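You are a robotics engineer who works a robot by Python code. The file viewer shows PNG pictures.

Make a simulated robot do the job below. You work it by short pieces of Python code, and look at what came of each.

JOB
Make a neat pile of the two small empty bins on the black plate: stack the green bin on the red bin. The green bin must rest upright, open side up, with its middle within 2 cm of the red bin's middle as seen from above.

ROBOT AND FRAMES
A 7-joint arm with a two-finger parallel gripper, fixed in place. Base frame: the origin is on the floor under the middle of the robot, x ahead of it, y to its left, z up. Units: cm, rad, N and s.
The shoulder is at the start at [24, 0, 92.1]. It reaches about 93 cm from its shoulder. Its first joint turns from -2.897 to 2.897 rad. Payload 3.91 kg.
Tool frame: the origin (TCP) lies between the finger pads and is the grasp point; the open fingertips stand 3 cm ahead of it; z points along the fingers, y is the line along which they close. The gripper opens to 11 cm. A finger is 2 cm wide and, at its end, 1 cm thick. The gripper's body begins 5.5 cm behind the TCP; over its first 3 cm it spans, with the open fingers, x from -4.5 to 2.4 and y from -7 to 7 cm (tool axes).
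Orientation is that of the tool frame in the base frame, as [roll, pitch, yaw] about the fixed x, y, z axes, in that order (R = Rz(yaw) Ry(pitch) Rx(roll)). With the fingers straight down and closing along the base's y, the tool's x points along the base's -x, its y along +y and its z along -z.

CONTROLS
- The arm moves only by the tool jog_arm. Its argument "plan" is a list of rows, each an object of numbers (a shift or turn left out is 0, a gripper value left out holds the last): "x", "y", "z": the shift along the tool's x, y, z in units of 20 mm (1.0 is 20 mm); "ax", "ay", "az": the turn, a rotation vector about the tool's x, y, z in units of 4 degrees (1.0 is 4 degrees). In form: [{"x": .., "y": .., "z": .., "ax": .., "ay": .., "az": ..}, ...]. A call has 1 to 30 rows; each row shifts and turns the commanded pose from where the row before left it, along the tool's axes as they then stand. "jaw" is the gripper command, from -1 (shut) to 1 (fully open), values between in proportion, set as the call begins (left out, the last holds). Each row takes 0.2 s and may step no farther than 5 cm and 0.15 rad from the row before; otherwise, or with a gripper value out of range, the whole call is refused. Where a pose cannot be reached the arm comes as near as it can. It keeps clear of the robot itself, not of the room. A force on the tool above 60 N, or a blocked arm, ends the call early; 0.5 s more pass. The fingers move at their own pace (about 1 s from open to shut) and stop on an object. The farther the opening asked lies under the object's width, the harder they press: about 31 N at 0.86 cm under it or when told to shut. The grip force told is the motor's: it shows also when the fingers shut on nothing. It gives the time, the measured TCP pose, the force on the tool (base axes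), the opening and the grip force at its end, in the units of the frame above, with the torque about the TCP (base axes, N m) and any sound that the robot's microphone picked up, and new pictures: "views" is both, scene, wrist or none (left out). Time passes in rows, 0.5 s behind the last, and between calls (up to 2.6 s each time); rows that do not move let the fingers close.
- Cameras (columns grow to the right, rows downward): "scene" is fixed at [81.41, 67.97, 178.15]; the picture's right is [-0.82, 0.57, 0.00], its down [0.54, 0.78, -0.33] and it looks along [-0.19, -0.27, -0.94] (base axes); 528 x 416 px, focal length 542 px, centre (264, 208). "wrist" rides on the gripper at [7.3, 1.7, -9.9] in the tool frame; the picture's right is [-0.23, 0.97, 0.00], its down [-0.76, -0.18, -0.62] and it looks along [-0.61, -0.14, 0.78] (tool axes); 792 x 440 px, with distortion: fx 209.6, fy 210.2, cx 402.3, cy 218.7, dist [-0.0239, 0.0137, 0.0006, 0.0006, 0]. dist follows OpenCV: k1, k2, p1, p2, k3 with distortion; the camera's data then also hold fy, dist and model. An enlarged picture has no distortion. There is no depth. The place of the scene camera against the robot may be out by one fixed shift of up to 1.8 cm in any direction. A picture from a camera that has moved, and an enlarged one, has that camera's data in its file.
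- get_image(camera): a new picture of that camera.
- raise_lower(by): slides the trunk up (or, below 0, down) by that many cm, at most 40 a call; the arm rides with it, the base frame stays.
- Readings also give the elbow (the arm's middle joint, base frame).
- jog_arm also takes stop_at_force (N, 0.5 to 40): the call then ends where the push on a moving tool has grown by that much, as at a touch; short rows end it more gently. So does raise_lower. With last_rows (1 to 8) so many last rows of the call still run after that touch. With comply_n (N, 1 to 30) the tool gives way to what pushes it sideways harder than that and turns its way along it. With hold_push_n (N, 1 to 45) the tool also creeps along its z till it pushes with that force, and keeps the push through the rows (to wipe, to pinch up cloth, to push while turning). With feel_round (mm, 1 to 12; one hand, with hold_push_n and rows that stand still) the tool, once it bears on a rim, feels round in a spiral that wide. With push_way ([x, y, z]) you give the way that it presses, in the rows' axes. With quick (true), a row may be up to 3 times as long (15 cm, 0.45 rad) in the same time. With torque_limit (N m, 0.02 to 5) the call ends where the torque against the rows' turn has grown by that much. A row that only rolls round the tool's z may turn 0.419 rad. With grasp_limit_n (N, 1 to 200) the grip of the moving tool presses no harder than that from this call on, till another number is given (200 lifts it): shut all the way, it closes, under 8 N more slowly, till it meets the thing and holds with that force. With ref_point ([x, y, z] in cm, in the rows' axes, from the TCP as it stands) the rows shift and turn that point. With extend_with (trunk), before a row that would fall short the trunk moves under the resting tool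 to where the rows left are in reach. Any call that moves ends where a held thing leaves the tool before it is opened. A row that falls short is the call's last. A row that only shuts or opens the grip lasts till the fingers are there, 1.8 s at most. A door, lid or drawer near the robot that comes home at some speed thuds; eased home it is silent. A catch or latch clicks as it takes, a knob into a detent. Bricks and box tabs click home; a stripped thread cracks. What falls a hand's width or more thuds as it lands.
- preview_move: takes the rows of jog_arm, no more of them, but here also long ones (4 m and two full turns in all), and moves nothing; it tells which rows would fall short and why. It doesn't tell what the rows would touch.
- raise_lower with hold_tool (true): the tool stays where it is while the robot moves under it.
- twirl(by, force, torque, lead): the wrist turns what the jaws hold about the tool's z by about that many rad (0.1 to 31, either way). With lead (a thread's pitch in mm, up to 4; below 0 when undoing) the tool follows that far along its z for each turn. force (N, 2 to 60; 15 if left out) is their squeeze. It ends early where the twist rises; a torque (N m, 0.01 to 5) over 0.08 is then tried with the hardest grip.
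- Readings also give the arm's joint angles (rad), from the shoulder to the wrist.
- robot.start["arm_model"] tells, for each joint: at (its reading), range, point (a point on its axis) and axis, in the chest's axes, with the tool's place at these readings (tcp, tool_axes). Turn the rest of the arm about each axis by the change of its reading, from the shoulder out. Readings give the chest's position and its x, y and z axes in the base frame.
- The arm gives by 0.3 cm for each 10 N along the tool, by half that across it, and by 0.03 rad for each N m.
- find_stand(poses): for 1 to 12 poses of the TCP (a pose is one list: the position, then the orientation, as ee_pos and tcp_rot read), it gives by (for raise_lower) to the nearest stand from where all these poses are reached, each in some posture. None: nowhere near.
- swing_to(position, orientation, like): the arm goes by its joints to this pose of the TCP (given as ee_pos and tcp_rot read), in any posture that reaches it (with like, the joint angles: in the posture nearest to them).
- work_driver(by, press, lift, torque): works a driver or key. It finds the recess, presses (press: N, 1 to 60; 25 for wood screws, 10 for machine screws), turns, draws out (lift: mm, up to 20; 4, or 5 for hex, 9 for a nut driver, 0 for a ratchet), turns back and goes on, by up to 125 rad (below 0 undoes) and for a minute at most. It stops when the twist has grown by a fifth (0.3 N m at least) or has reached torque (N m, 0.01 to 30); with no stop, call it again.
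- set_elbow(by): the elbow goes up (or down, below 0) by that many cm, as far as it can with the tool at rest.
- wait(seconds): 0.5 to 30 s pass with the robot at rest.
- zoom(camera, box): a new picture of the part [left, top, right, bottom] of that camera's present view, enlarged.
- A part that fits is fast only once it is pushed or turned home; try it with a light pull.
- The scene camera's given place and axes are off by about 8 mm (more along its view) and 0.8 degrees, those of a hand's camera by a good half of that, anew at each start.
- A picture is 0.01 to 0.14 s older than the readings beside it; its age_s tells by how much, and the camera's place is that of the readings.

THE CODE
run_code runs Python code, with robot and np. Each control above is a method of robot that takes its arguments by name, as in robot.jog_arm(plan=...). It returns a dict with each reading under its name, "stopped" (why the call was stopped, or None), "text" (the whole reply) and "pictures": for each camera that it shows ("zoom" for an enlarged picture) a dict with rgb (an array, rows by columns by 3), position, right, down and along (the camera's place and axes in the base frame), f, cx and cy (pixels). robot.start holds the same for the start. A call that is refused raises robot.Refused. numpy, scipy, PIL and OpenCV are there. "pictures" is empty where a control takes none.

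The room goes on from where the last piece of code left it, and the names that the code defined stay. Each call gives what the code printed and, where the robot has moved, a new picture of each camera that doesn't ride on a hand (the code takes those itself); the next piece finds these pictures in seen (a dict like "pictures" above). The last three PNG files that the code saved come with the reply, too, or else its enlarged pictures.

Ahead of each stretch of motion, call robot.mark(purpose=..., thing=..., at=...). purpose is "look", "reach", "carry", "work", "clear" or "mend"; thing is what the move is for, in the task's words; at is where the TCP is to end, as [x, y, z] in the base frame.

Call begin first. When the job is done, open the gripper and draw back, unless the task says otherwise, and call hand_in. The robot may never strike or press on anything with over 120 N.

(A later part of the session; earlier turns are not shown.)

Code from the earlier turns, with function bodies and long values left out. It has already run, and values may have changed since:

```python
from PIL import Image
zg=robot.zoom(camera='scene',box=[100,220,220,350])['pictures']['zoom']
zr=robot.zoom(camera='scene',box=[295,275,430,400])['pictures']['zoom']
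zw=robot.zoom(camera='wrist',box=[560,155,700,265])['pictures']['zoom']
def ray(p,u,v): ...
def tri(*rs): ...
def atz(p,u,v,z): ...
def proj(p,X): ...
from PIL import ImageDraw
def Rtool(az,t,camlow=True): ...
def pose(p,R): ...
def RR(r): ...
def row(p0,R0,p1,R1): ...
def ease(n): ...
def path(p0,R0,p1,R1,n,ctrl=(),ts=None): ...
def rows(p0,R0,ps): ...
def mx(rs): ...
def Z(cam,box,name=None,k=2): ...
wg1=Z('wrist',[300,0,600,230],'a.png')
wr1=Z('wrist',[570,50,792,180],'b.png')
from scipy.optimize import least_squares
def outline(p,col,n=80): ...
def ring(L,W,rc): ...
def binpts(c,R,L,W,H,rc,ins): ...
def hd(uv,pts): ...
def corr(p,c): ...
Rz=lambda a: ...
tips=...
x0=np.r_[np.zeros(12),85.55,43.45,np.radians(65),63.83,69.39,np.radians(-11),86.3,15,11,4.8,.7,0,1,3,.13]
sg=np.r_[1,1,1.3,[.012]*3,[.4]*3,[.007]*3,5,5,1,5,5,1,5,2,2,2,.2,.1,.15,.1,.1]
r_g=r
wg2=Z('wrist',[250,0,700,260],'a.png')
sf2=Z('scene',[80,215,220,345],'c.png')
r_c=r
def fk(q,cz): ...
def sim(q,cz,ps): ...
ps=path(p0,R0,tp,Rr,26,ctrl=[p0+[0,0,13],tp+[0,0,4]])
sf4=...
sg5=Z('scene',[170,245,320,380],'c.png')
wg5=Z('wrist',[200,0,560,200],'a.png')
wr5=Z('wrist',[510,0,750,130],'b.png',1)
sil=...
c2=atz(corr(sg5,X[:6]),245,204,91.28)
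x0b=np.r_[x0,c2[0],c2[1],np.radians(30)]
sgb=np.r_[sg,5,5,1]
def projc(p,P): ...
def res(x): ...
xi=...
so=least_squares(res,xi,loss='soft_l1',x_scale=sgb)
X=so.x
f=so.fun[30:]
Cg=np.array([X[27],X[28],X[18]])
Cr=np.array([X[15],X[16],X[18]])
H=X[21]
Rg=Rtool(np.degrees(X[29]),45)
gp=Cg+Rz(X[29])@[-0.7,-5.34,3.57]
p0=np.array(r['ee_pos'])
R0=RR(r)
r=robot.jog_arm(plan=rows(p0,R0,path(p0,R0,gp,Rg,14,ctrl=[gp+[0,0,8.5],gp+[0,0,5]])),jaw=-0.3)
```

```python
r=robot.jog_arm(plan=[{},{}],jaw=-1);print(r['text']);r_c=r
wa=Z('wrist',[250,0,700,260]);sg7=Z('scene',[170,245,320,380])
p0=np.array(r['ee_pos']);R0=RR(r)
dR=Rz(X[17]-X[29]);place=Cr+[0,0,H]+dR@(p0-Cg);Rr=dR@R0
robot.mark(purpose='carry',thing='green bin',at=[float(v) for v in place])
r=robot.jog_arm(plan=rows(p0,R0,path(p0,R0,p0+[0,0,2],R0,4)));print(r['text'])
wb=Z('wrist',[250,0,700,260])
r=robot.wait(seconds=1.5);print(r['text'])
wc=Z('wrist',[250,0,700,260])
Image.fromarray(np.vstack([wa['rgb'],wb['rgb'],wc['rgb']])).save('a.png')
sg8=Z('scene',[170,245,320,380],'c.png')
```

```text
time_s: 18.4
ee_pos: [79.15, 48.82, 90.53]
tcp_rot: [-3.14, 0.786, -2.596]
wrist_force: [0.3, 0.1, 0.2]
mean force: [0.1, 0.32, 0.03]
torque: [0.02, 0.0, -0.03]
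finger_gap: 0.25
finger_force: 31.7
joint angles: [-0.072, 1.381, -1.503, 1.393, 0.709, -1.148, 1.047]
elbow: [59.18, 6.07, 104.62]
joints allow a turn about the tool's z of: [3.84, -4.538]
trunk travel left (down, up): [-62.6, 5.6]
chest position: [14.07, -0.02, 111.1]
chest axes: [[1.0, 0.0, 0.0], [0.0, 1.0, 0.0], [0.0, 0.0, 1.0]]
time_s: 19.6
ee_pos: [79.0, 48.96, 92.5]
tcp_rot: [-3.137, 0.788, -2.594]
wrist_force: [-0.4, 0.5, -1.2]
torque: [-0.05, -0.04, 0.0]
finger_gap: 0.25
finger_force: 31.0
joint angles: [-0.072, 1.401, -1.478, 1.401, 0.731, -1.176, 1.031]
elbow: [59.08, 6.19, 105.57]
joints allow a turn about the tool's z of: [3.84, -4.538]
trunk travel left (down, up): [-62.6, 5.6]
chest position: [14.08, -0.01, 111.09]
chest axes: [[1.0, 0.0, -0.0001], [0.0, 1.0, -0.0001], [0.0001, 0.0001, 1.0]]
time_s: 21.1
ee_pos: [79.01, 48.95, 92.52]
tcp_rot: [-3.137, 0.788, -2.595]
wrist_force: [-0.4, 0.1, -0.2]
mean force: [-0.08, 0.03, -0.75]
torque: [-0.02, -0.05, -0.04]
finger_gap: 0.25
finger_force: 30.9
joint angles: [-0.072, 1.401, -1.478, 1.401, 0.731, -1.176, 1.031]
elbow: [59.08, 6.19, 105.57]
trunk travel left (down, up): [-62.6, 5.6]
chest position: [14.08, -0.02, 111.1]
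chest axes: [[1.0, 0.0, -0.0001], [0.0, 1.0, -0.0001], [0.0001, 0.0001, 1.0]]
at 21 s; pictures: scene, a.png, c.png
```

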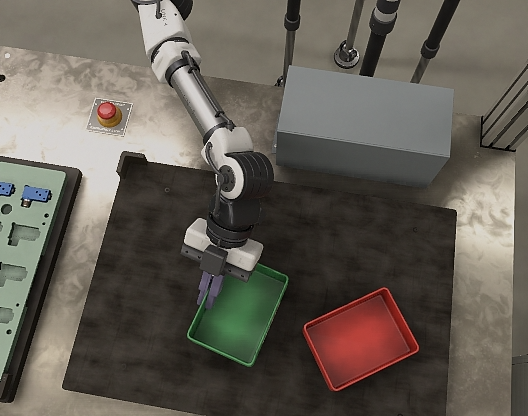

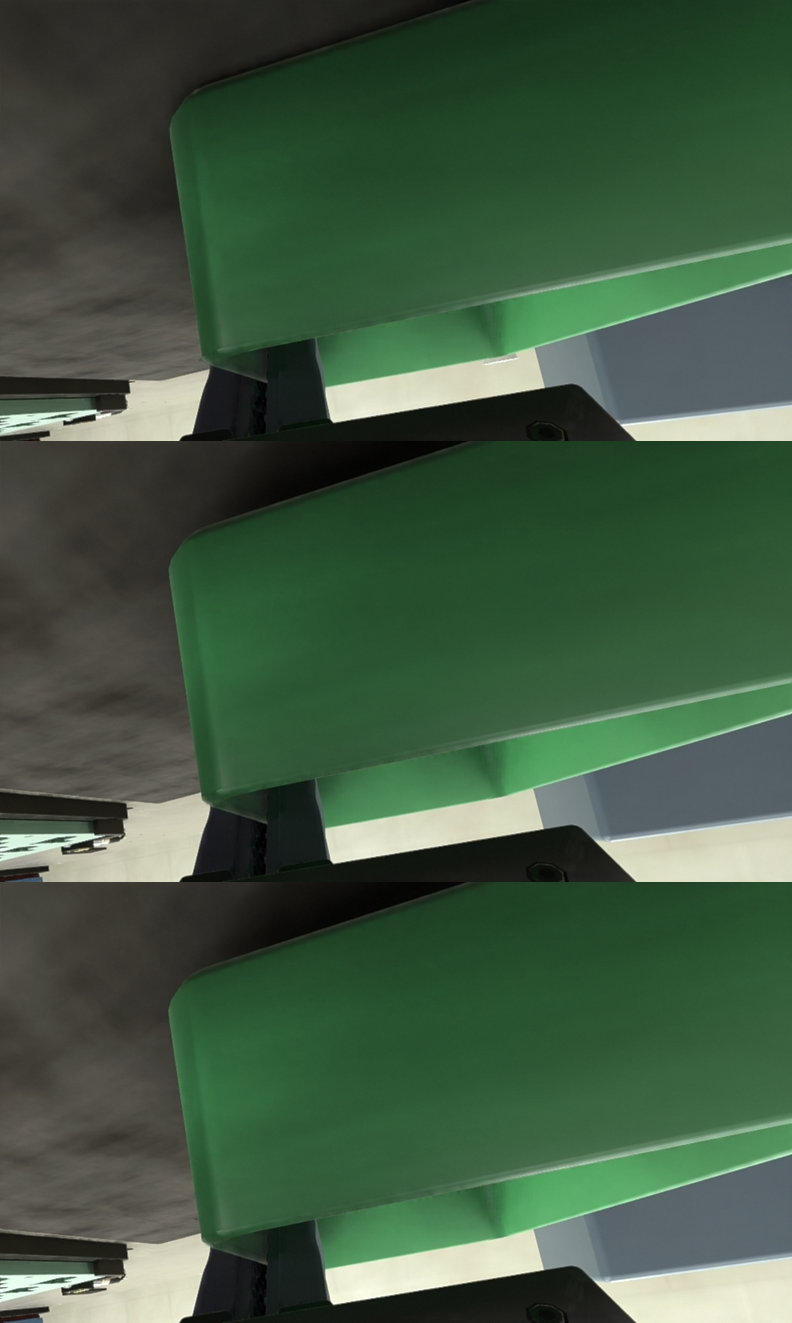

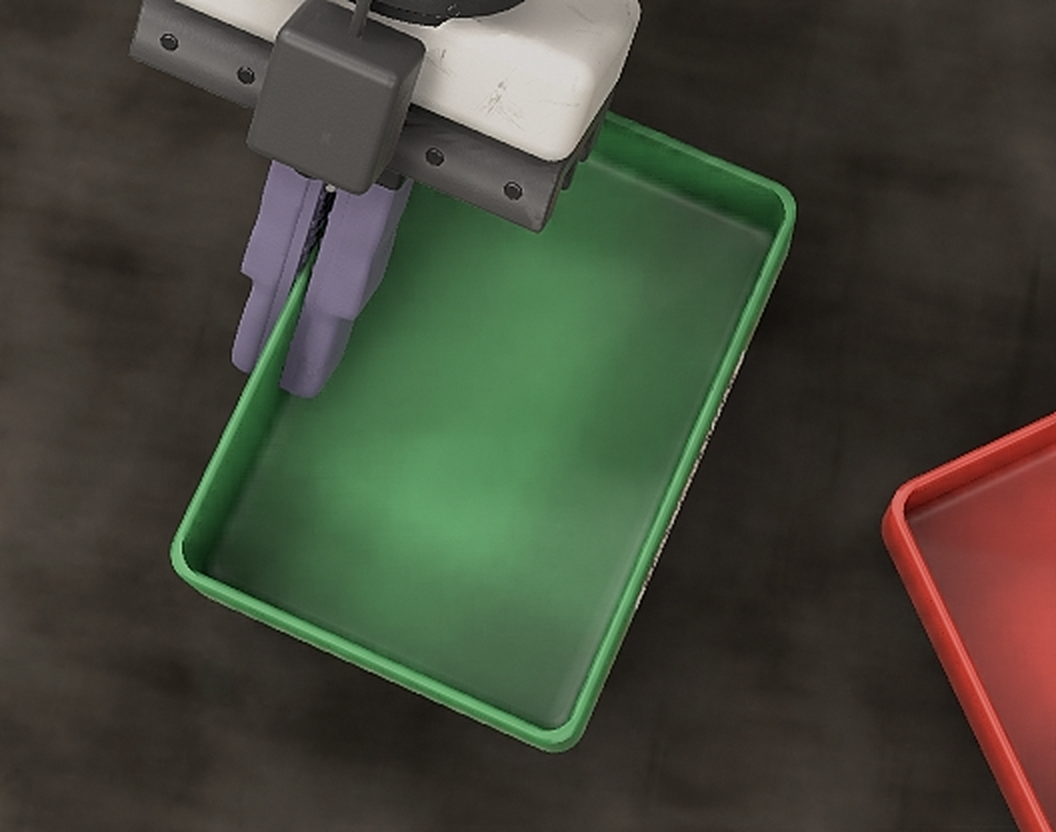

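```python
def fitbin(p,col,z,init,k='s',n=200):
    pts=outline(p,col,n);cp=corr(p,X[:6] if k=='s' else X[6:12])
    so=least_squares(lambda b:hd(projc(cp,binpts([b[0],b[1],z],Rz(b[2]),*X[19:24])),pts),init,loss='soft_l1',f_scale=.7)
    return so.x,np.median(np.abs(so.fun))
p0=np.array(r['ee_pos']);R0=RR(r);dz=r_c['ee_pos'][2]-X[18]
b,e=fitbin(sg8,'g',p0[2]-dz,X[27:30]);print(b,e)
dR=Rz(X[17]-b[2]);place=Cr+[0,0,H]+dR@(p0-[b[0],b[1],p0[2]-dz]);Rr=dR@RR(r_c)
tp=place+[0,0,1.2]
ps=path(p0,R0,tp,Rr,24,ctrl=[p0+[0,0,6],tp+[0,0,1]]);rs=rows(p0,R0,ps)
red=(ring(15,11,.7)@Rz(X[17]).T+Cr)[:,:2]
G0=(ring(15,11,.7)@Rz(b[2]).T+[b[0],b[1],p0[2]-dz]-p0)@R0
clr=[]
for p,R in ps:
    G=G0@R.T+p;clr.append(max(min(hd(red,G[:,:2]).min(),hd(G[:,:2],red).min()),G[:,2].min()-X[18]-H))
print(place,np.round(clr,1),mx(rs));pv=robot.preview_move(plan=rs)['text'];print(pv)
if pv.startswith('every') and min(clr)>1:
    robot.mark(purpose='carry',thing='green bin',at=[float(v) for v in place])
    r=robot.jog_arm(plan=rs,views='wrist');print(r['text']);r_h=r
    w4=r['pictures']['wrist'];Image.fromarray(w4['rgb']).resize((1584,880),Image.LANCZOS).save('w.png')
    wd=Z('wrist',[250,0,700,260],'a.png',1)
    sf9=Z('scene',[285,275,445,410],'c.png')
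```

```text
[77.035 53.841  0.547] 0.421010558903788
[62.301 63.505 94.706] [4.9 4.8 4.8 4.5 4.1 3.5 2.5 1.3 1.5 1.8 2.  2.1 2.2 2.1 2.1 1.9 1.8 1.7 1.5 1.4 1.3 1.2 1.2 1.2] (np.float64(2.1134317228360016), np.float64(0.04688648754029946))
every row is in reach
time_s: 26.0
ee_pos: [62.49, 63.48, 95.83]
tcp_rot: [-3.137, 0.787, 2.949]
wrist_force: [-0.2, 0.4, -0.6]
torque: [-0.06, -0.01, 0.0]
finger_gap: 0.25
finger_force: 31.6
joint angles: [-0.908, 1.515, -1.424, 0.634, 0.637, -1.712, 1.651]
elbow: [43.11, 30.43, 109.25]
joints allow a turn about the tool's z of: [1.396, -4.712]
trunk travel left (down, up): [-62.6, 5.6]
chest position: [13.9, -0.06, 110.94]
chest axes: [[1.0, 0.0, 0.0001], [0.0, 1.0, -0.0003], [-0.0001, 0.0003, 1.0]]
at 26 s; pictures: scene, w.png, a.png, c.png
```

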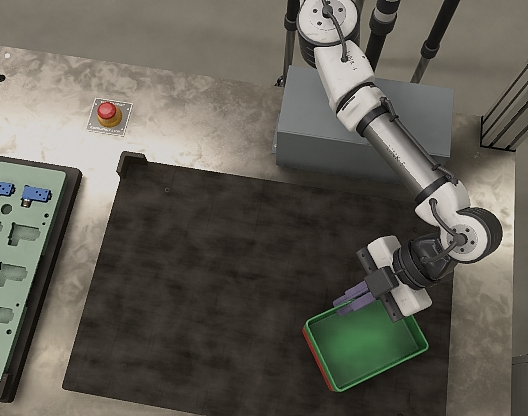

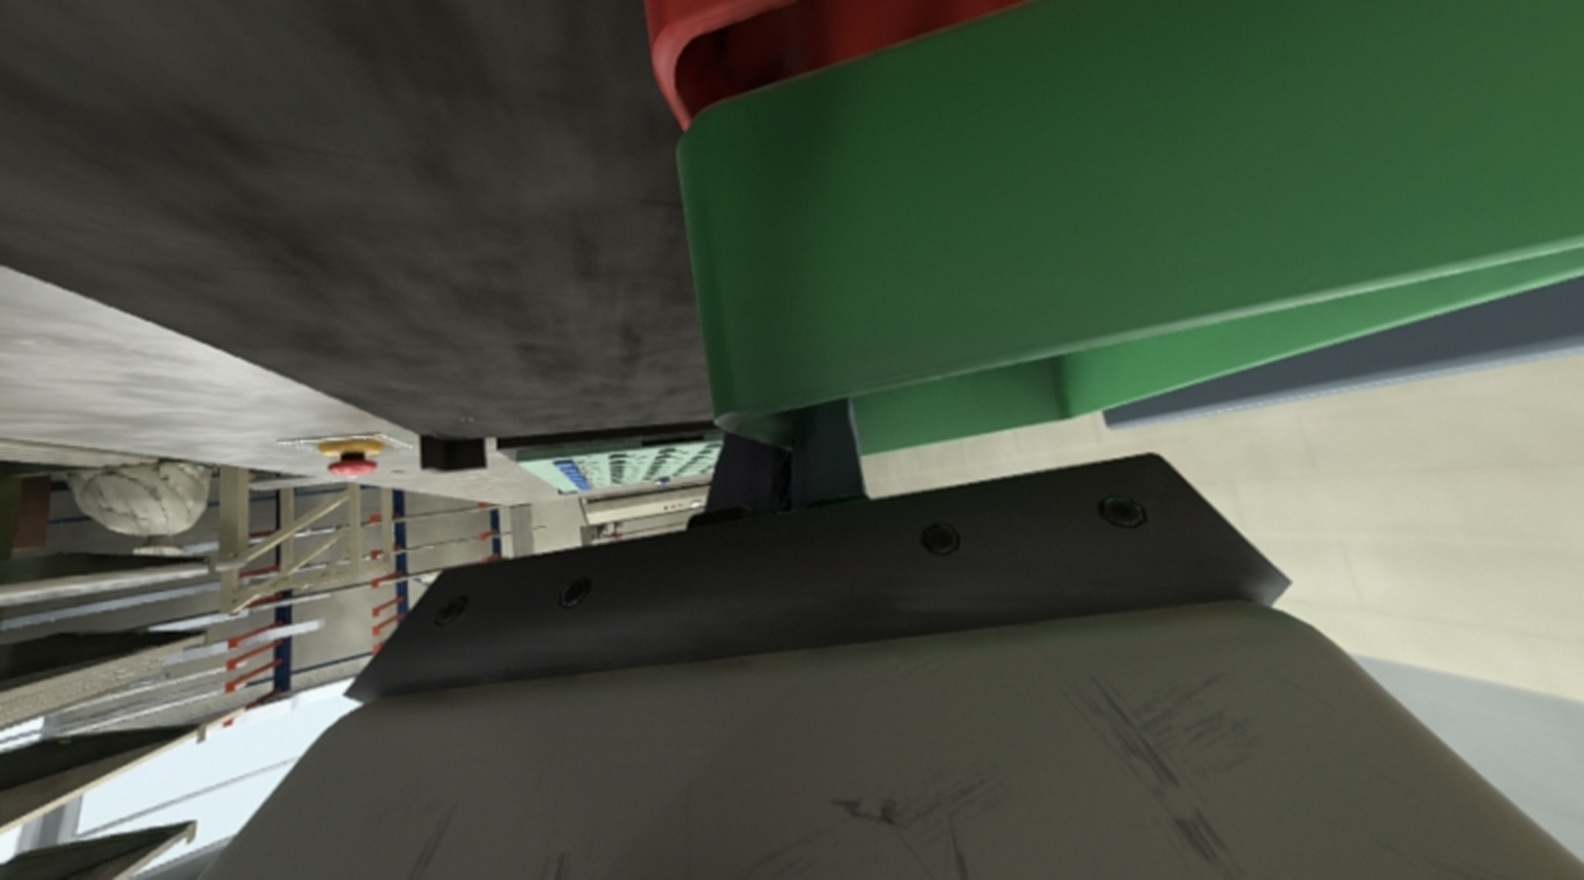

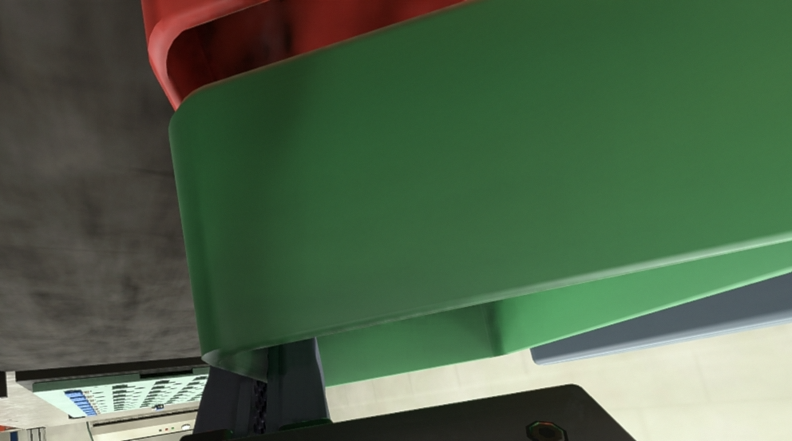

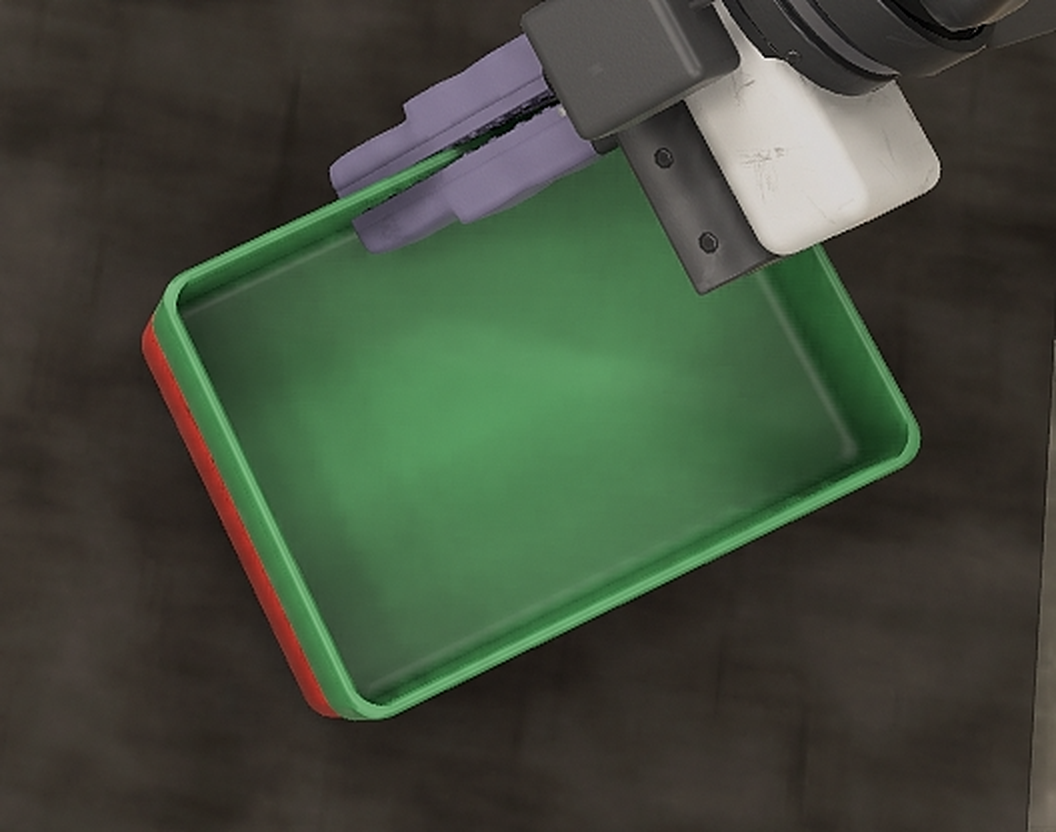

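```python
p0=np.array(r['ee_pos']);R0=RR(r)
b,e=fitbin(sf9,'g',p0[2]-dz,X[15:18]);br,e2=fitbin(sf4,'r',X[18],X[15:18])
print(b,e,br,e2,'offset in bin axes',Rz(br[2]).T@np.r_[(b-br)[:2],0],np.degrees(b[2]-br[2]))
def overlay(p,k,items,name,sc_=2):
    im=Image.fromarray(p['rgb']).resize((p['rgb'].shape[1]*sc_,p['rgb'].shape[0]*sc_),Image.LANCZOS);d=ImageDraw.Draw(im)
    cp=corr(p,X[:6] if k=='s' else X[6:12])
    for bb,z,col in items:
        uv=proj(cp,ring(X[19],X[20],X[22])@Rz(bb[2]).T+[bb[0],bb[1],z])*sc_
        d.line([tuple(q) for q in np.vstack([uv,uv[:1]])],fill=col)
    im.save(name)
it=[(b,p0[2]-dz,'yellow'),(b,p0[2]-dz+H,'yellow'),(br,X[18]+H,'cyan')]
overlay(sf9,'s',it,'c.png');overlay(wd,'w',it,'a.png')
```

```text
[64.25  68.61  -0.191] 0.336199327212795 [64.119 68.465 -0.187] 0.269035399901405 offset in bin axes [0.102 0.168 0.   ] -0.19826968564856573
at 26 s; pictures: c.png, a.png
```

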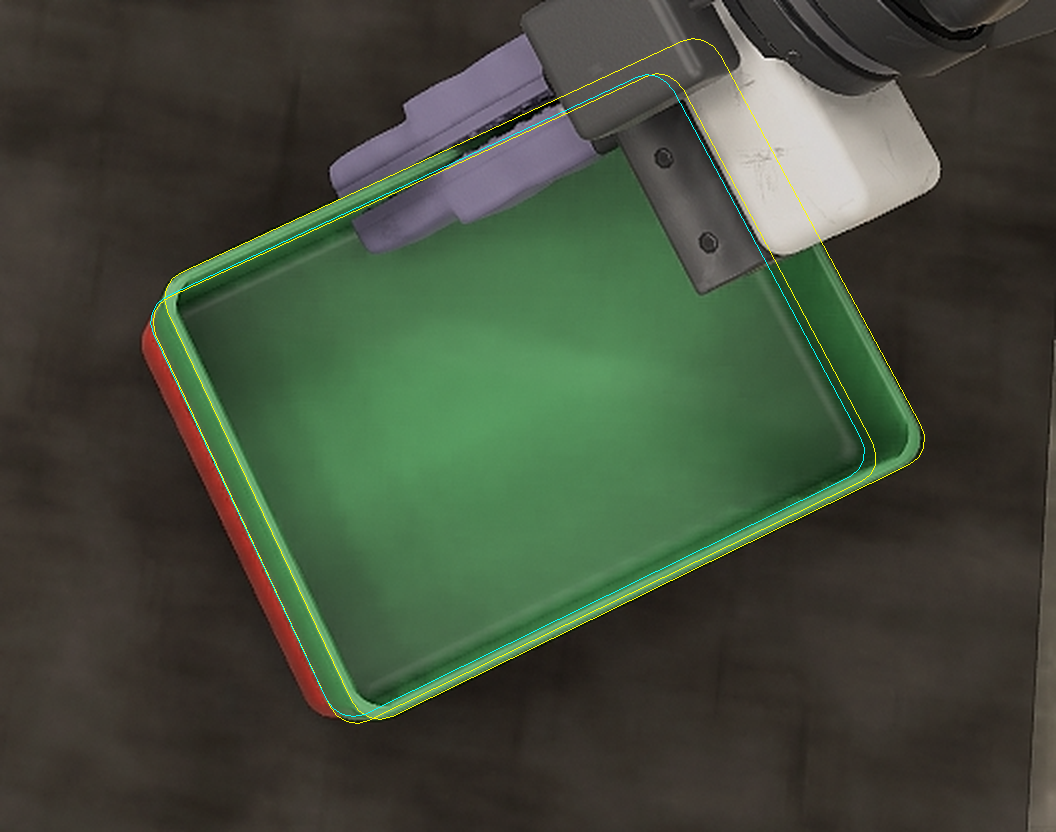

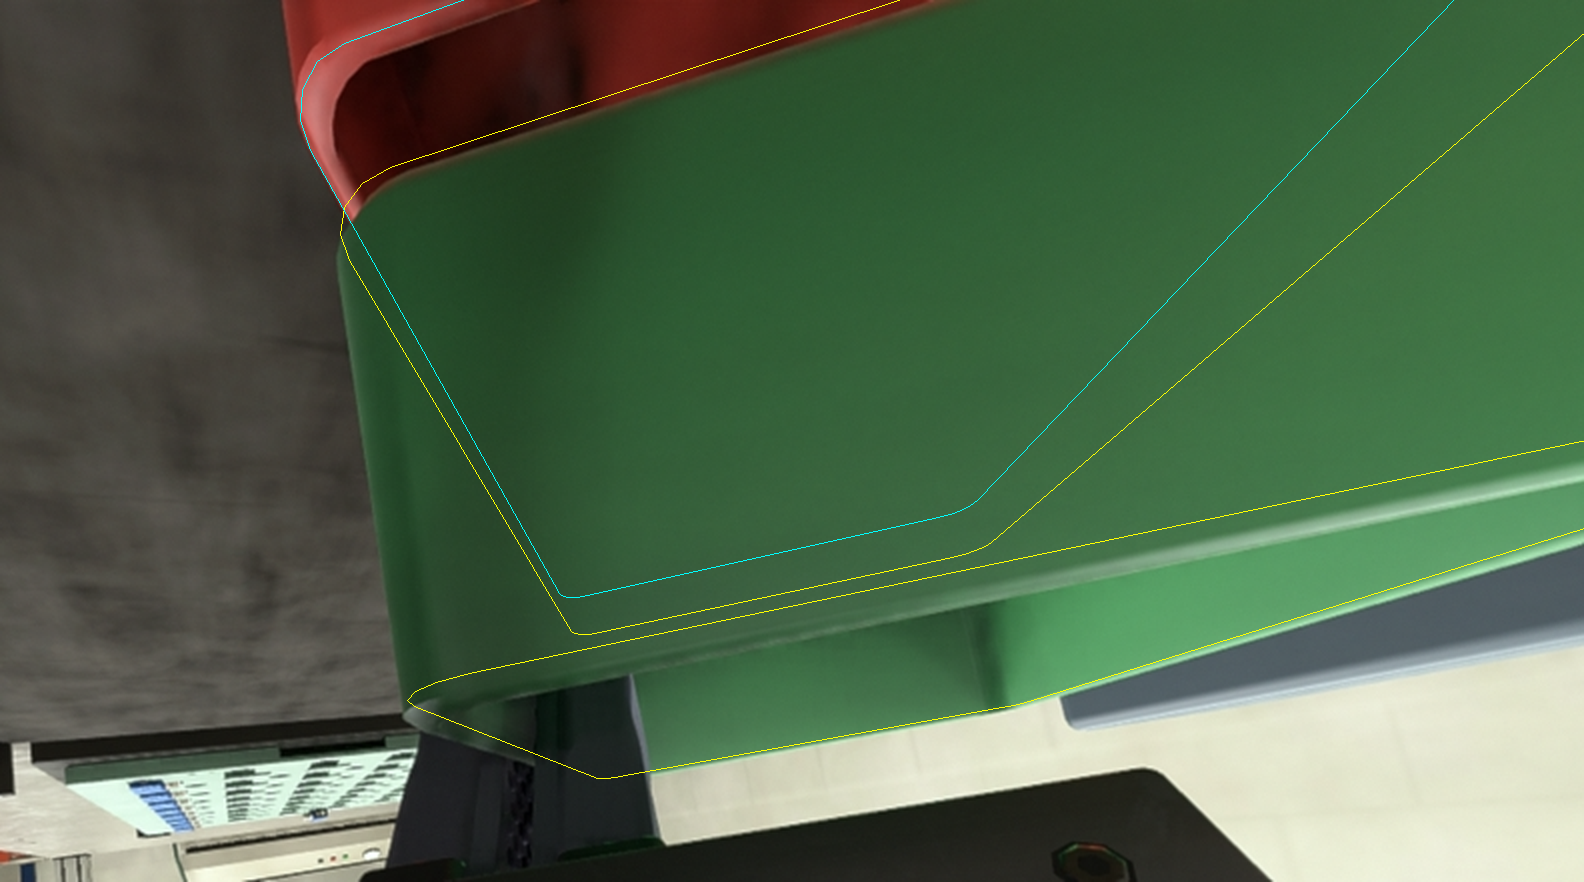

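```python
q=p0+np.r_[(br-b)[:2],-0.6];Q=Rz(br[2]-b[2])@R0
robot.mark(purpose='carry',thing='green bin',at=[float(q[0]),float(q[1]),float(place[2])])
ps=path(p0,R0,q,Q,3,ts=[1/3,2/3,1])+[(q-[0,0,0.1*i],Q) for i in range(1,11)]
r=robot.jog_arm(plan=rows(p0,R0,ps),stop_at_force=2.5);print(r['text'])
we=Z('wrist',[250,0,700,260],'a.png',1)
sf10=Z('scene',[285,275,445,410],'c.png')
b,e=fitbin(sf10,'g',X[18]+H,X[15:18]);print(b,e,'offset in bin axes',Rz(br[2]).T@np.r_[(b-br)[:2],0],np.degrees(b[2]-br[2]))
```

```text
time_s: 28.4
ee_pos: [62.37, 63.37, 95.02]
tcp_rot: [3.141, 0.787, 2.949]
wrist_force: [-0.1, -0.7, -0.2]
torque: [-0.01, -0.05, 0.03]
finger_gap: 0.25
finger_force: 30.6
joint angles: [-0.895, 1.497, -1.424, 0.661, 0.627, -1.714, 1.67]
elbow: [43.37, 30.22, 109.34]
joints allow a turn about the tool's z of: [1.396, -4.712]
trunk travel left (down, up): [-62.5, 5.7]
chest position: [13.91, -0.08, 110.94]
chest axes: [[1.0, 0.0, 0.0], [0.0, 1.0, 0.0], [0.0, 0.0, 1.0]]
stopped in row 9: the force on the tool changed by as much as was asked; the commanded pose now lies on the row's line, as far along as the tool got
[64.103 68.441 -0.194] 0.3116354140359334 offset in bin axes [-0.011 -0.027  0.   ] -0.3840128933287392
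at 28 s; pictures: scene, a.png, c.png
```

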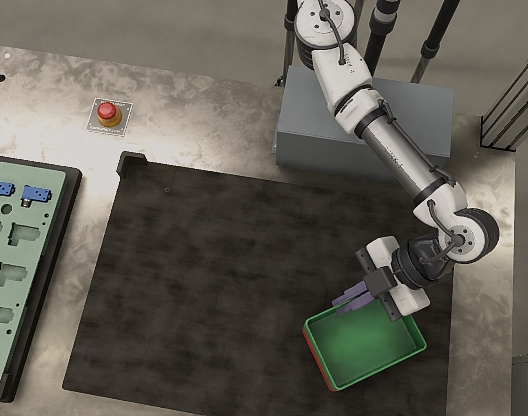

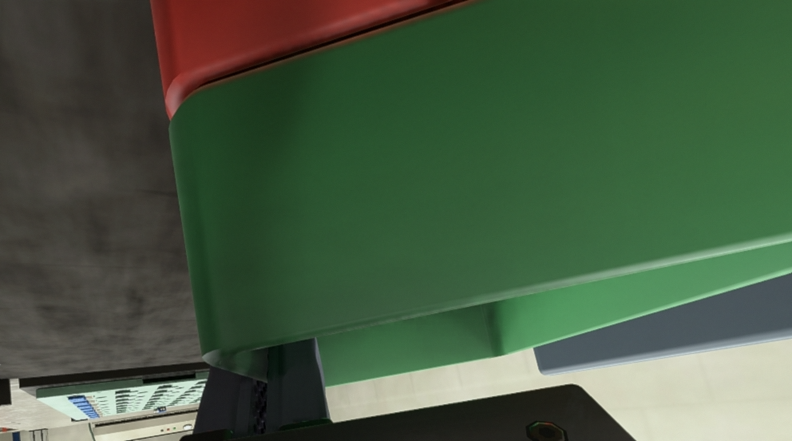

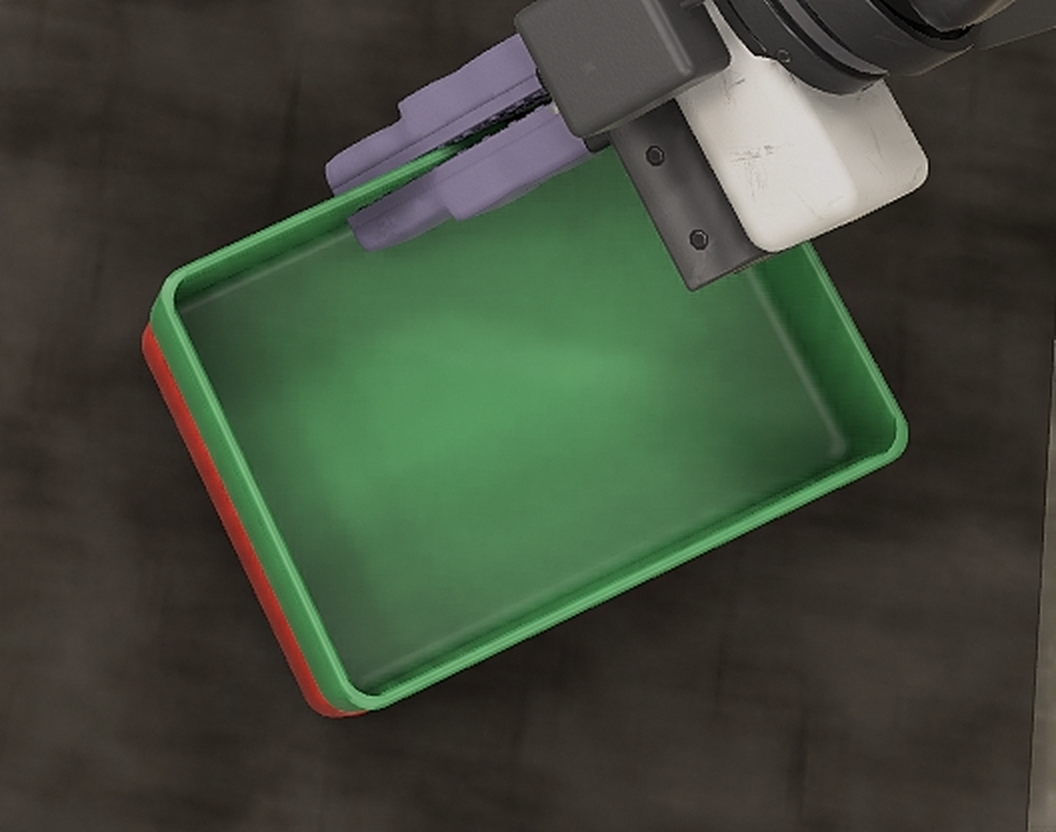

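```python
wf=Z('wrist',[300,0,480,110],'a.png',2)
cp=corr(we,X[6:12]);cp0=corr(wd,X[6:12])
# red rim inner corner point, seen from the hover and now
print(np.array(r['ee_pos'])-r_h['ee_pos'])
overlay(we,'w',[(br,X[18]+H,'cyan')],'b.png')
```

```text
[-0.12 -0.11 -0.81]
at 28 s; pictures: a.png, b.png
```

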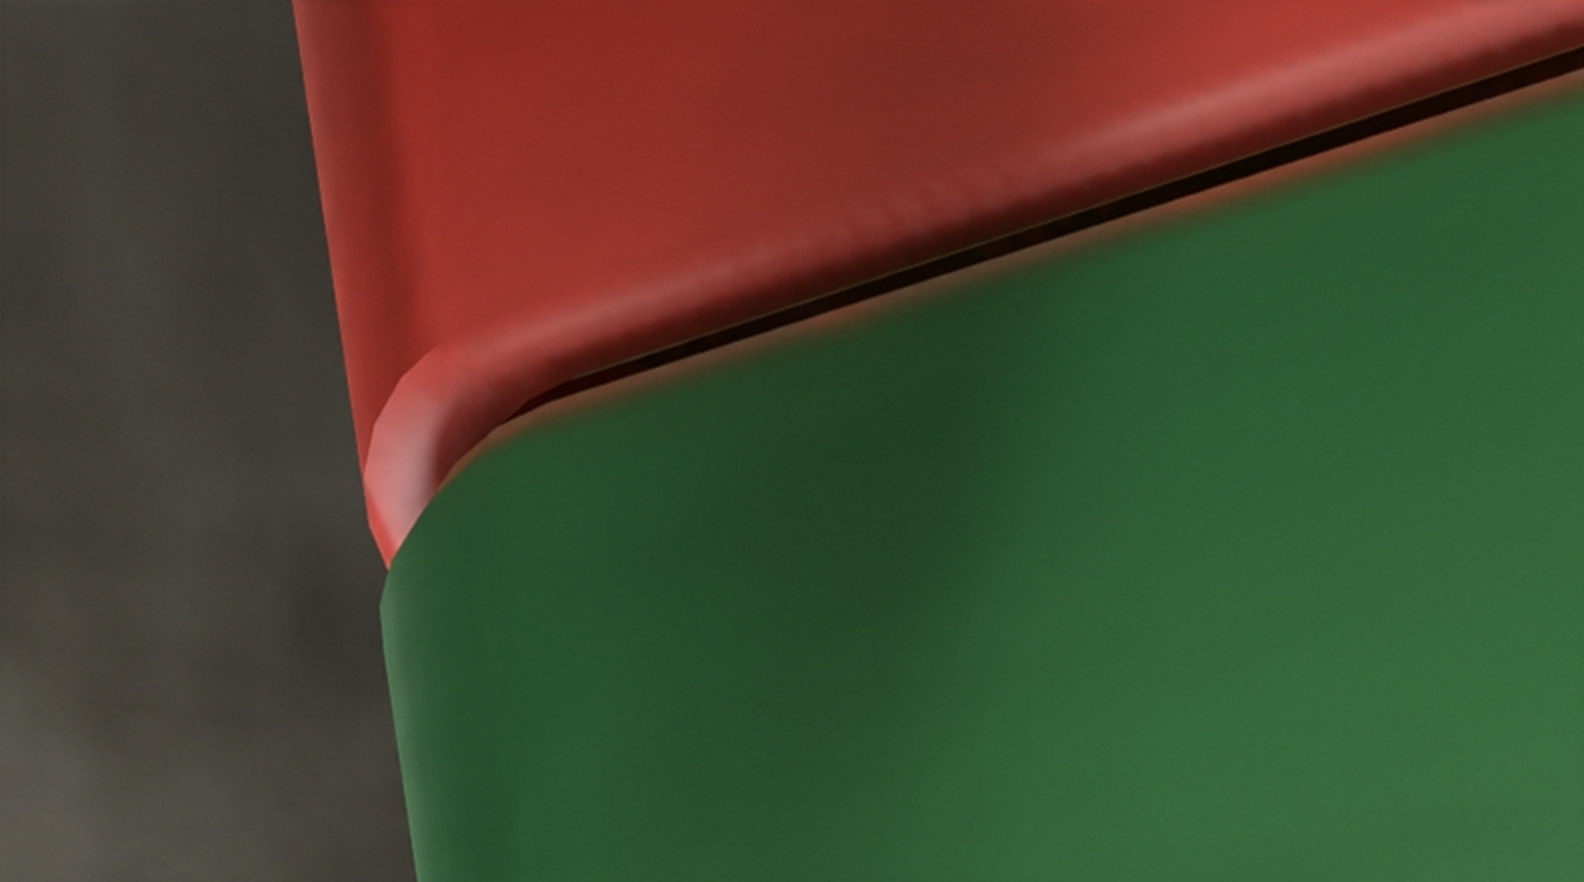

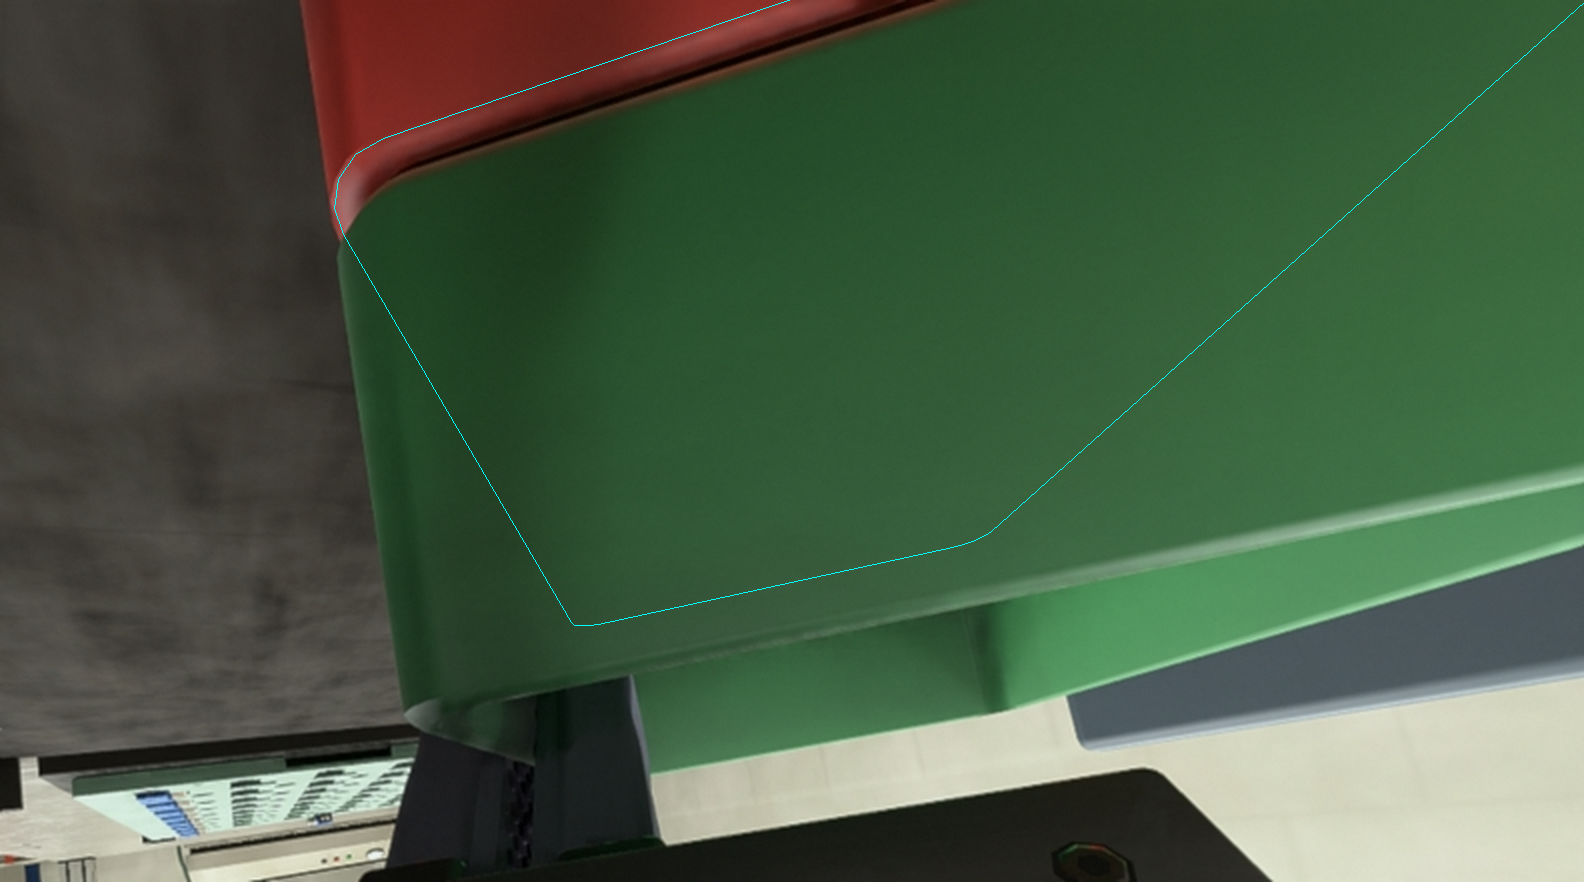

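```python
p0=np.array(r['ee_pos']);R0=RR(r)
r=robot.jog_arm(plan=rows(p0,R0,[(p0-[0,0,.14],R0),(p0-[0,0,.27],R0)])+[{},{}]);print(r['text'])
wf=Z('wrist',[300,0,480,110],'a.png',1)
sf10=Z('scene',[285,275,445,410],'c.png')
b,e=fitbin(sf10,'g',X[18]+H,X[15:18]);print(b,e,'offset in bin axes',Rz(br[2]).T@np.r_[(b-br)[:2],0],np.degrees(b[2]-br[2]))
```

```text
time_s: 29.2
ee_pos: [62.37, 63.36, 95.01]
tcp_rot: [3.139, 0.787, 2.947]
wrist_force: [0.7, 0.8, 6.0]
mean force: [0.42, 0.42, 5.16]
torque: [0.0, 0.02, 0.0]
finger_gap: 0.25
finger_force: 30.9
joint angles: [-0.895, 1.496, -1.422, 0.658, 0.625, -1.712, 1.669]
elbow: [43.76, 30.01, 108.68]
joints allow a turn about the tool's z of: [1.396, -4.712]
trunk travel left (down, up): [-62.5, 5.7]
chest position: [13.88, -0.11, 110.95]
chest axes: [[1.0, 0.0, 0.0004], [0.0, 1.0, 0.0004], [-0.0004, -0.0004, 1.0]]
[64.101 68.435 -0.194] 0.2721494639976587 offset in bin axes [-0.012 -0.032  0.   ] -0.37215482853470466
at 29 s; pictures: scene, a.png, c.png
```

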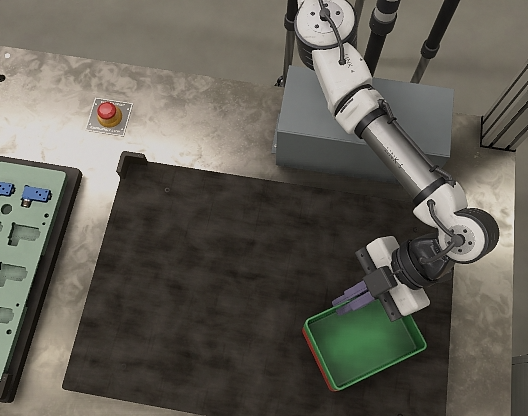

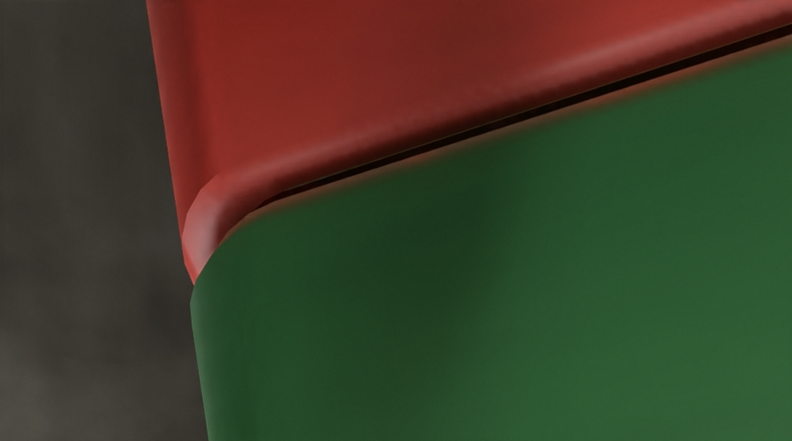

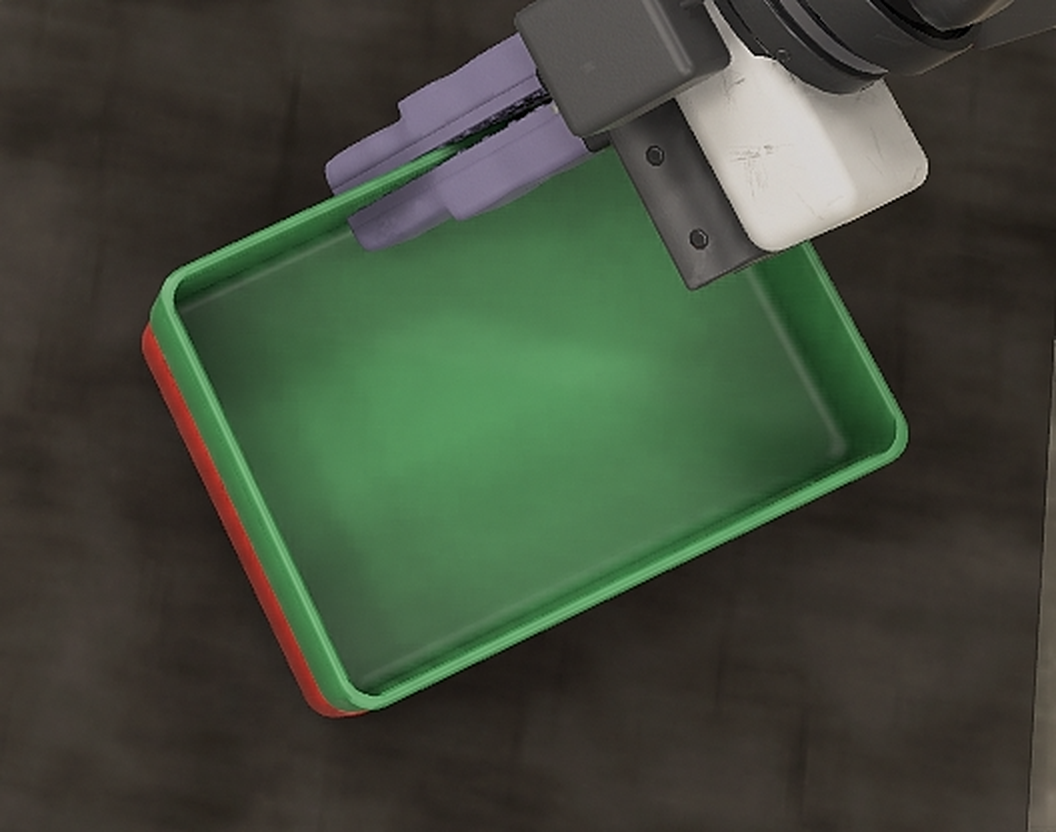

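```python
p0=np.array(r['ee_pos']);R0=RR(r);B=Rz(br[2])
end=p0+B@[-7,-4,12]
robot.mark(purpose='clear',thing='green bin',at=[float(v) for v in end])
r=robot.jog_arm(plan=rows(p0,R0,[(p0+[0,0,.2],R0)])+[{},{},{}],jaw=-0.25);print(r['text'])
if r['finger_gap']>3:
    p0=np.array(r['ee_pos']);R0=RR(r)
    rs=rows(p0,R0,path(p0,R0,end,R0,10,ctrl=[p0+B@[-2,0,5],p0+B@[-5,0,10]]))
    pv=robot.preview_move(plan=rs)['text'];print(pv)
    if pv.startswith('every'):
        r=robot.jog_arm(plan=rs,views='wrist');print(r['text'])
        Image.fromarray(r['pictures']['wrist']['rgb']).resize((1584,880),Image.LANCZOS).save('w.png')
sf11=Z('scene',[285,275,445,410],'c.png')
b,e=fitbin(sf11,'g',X[18]+H+.25,X[15:18]);print(b,e,'offset in bin axes',Rz(br[2]).T@np.r_[(b-br)[:2],0],np.degrees(b[2]-br[2]))
```

```text
time_s: 30.1
ee_pos: [62.4, 63.43, 94.84]
tcp_rot: [3.141, 0.787, 2.949]
wrist_force: [0.8, -0.4, 0.3]
mean force: [-0.17, -0.25, 0.34]
torque: [0.0, 0.0, -0.01]
finger_gap: 4.12
finger_force: 0.1
joint angles: [-0.894, 1.496, -1.422, 0.663, 0.625, -1.714, 1.672]
elbow: [43.81, 30.08, 108.96]
joints allow a turn about the tool's z of: [1.396, -4.712]
trunk travel left (down, up): [-62.5, 5.7]
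chest position: [13.91, -0.08, 110.94]
chest axes: [[1.0, 0.0, 0.0], [0.0, 1.0, 0.0], [0.0, 0.0, 1.0]]
every row is in reach
time_s: 32.4
ee_pos: [54.74, 60.55, 107.02]
tcp_rot: [3.14, 0.789, 2.949]
wrist_force: [-0.6, 0.0, 0.4]
torque: [0.02, 0.04, 0.04]
finger_gap: 4.12
finger_force: 0.1
joint angles: [-0.806, 1.677, -1.438, 1.018, 0.81, -2.011, 1.778]
elbow: [46.34, 27.77, 115.49]
joints allow a turn about the tool's z of: [1.222, -4.887]
trunk travel left (down, up): [-62.5, 5.7]
chest position: [13.92, -0.08, 110.97]
chest axes: [[1.0, 0.0, -0.0001], [0.0, 1.0, 0.0], [0.0001, 0.0, 1.0]]
[64.149 68.423 -0.193] 0.3097083852904138 offset in bin axes [ 0.038 -0.036  0.   ] -0.31679167634820155
at 32 s; pictures: scene, w.png, c.png
```

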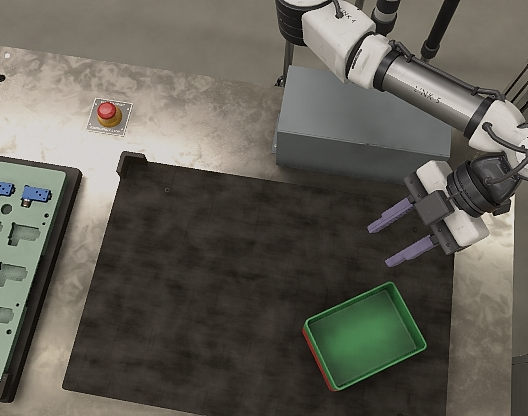

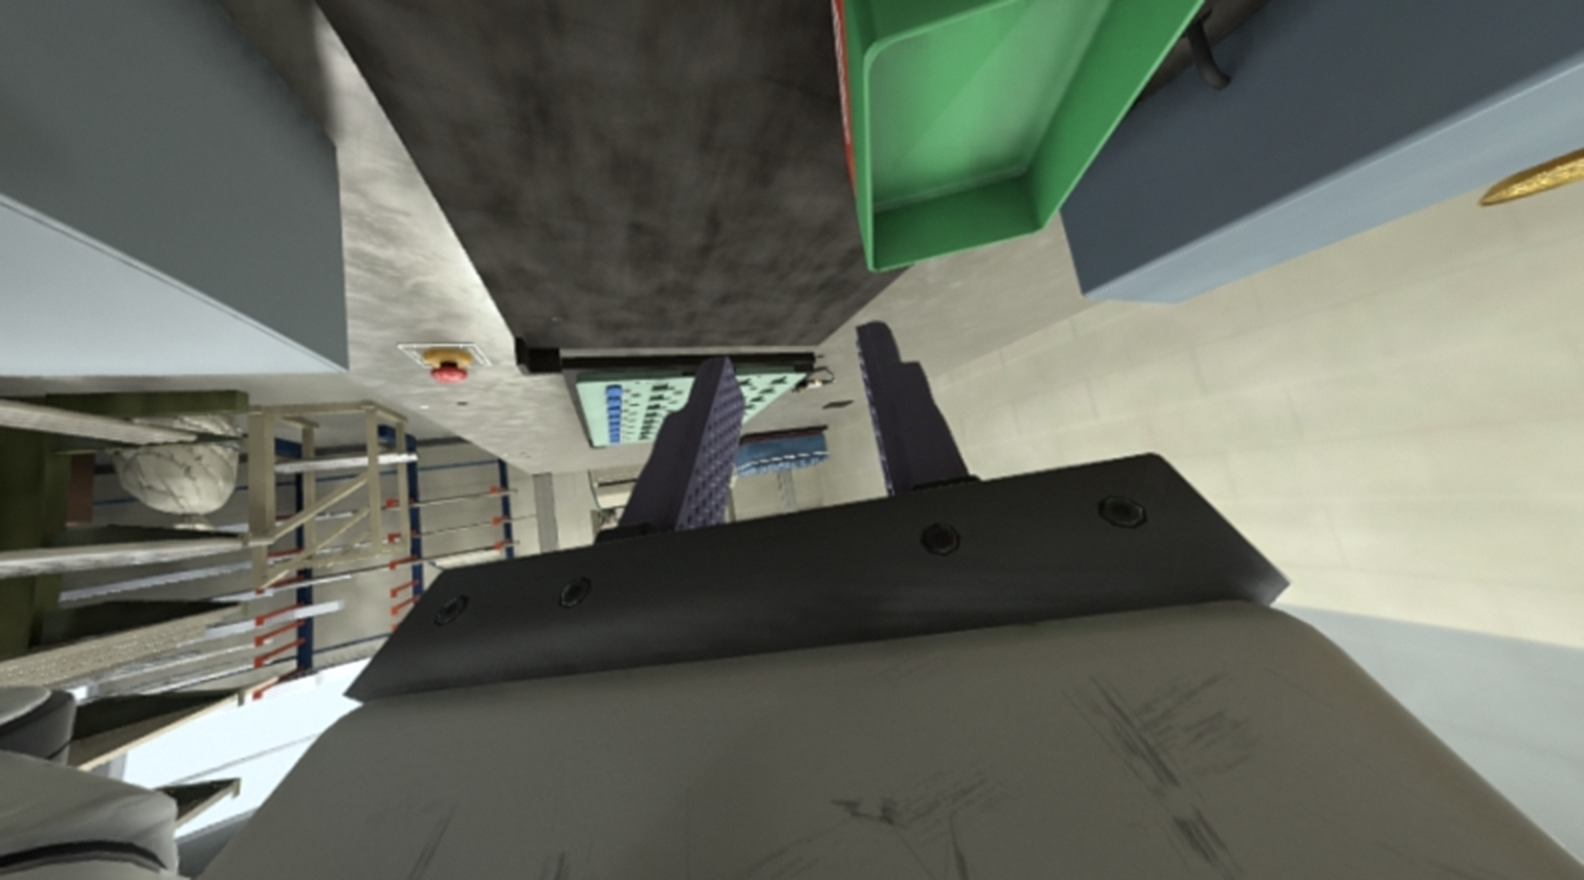

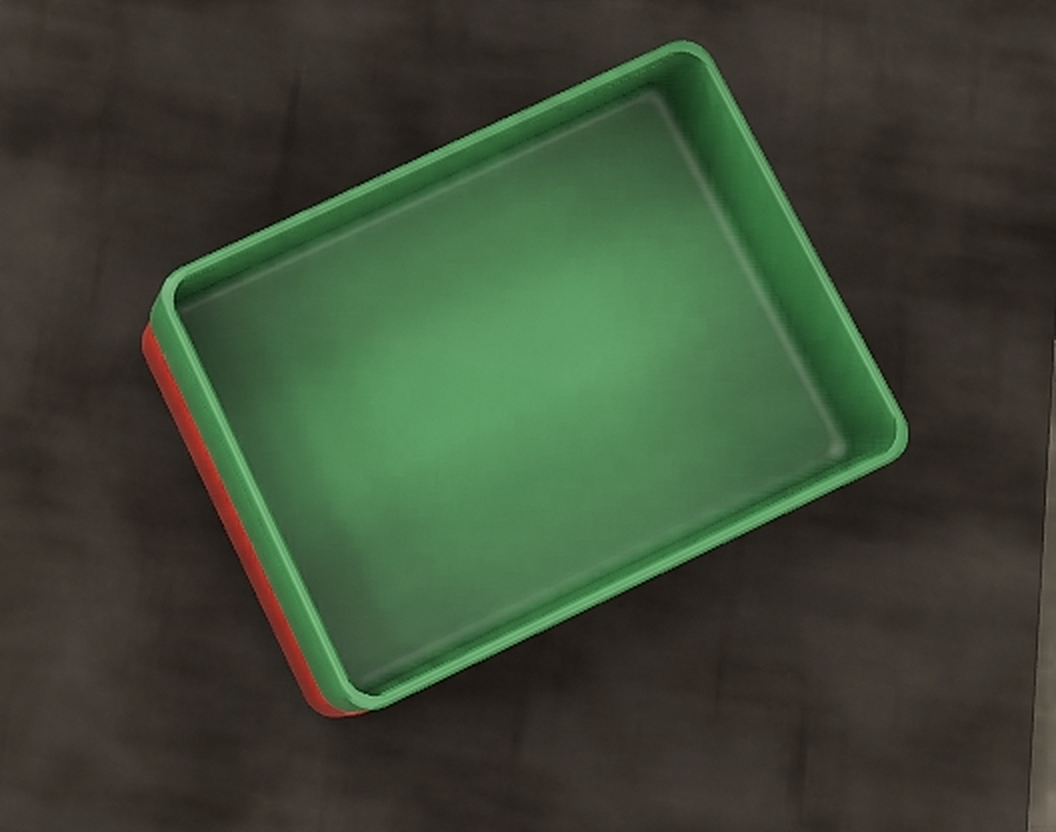

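Request:
hand_in()

```text
Handed in.
```

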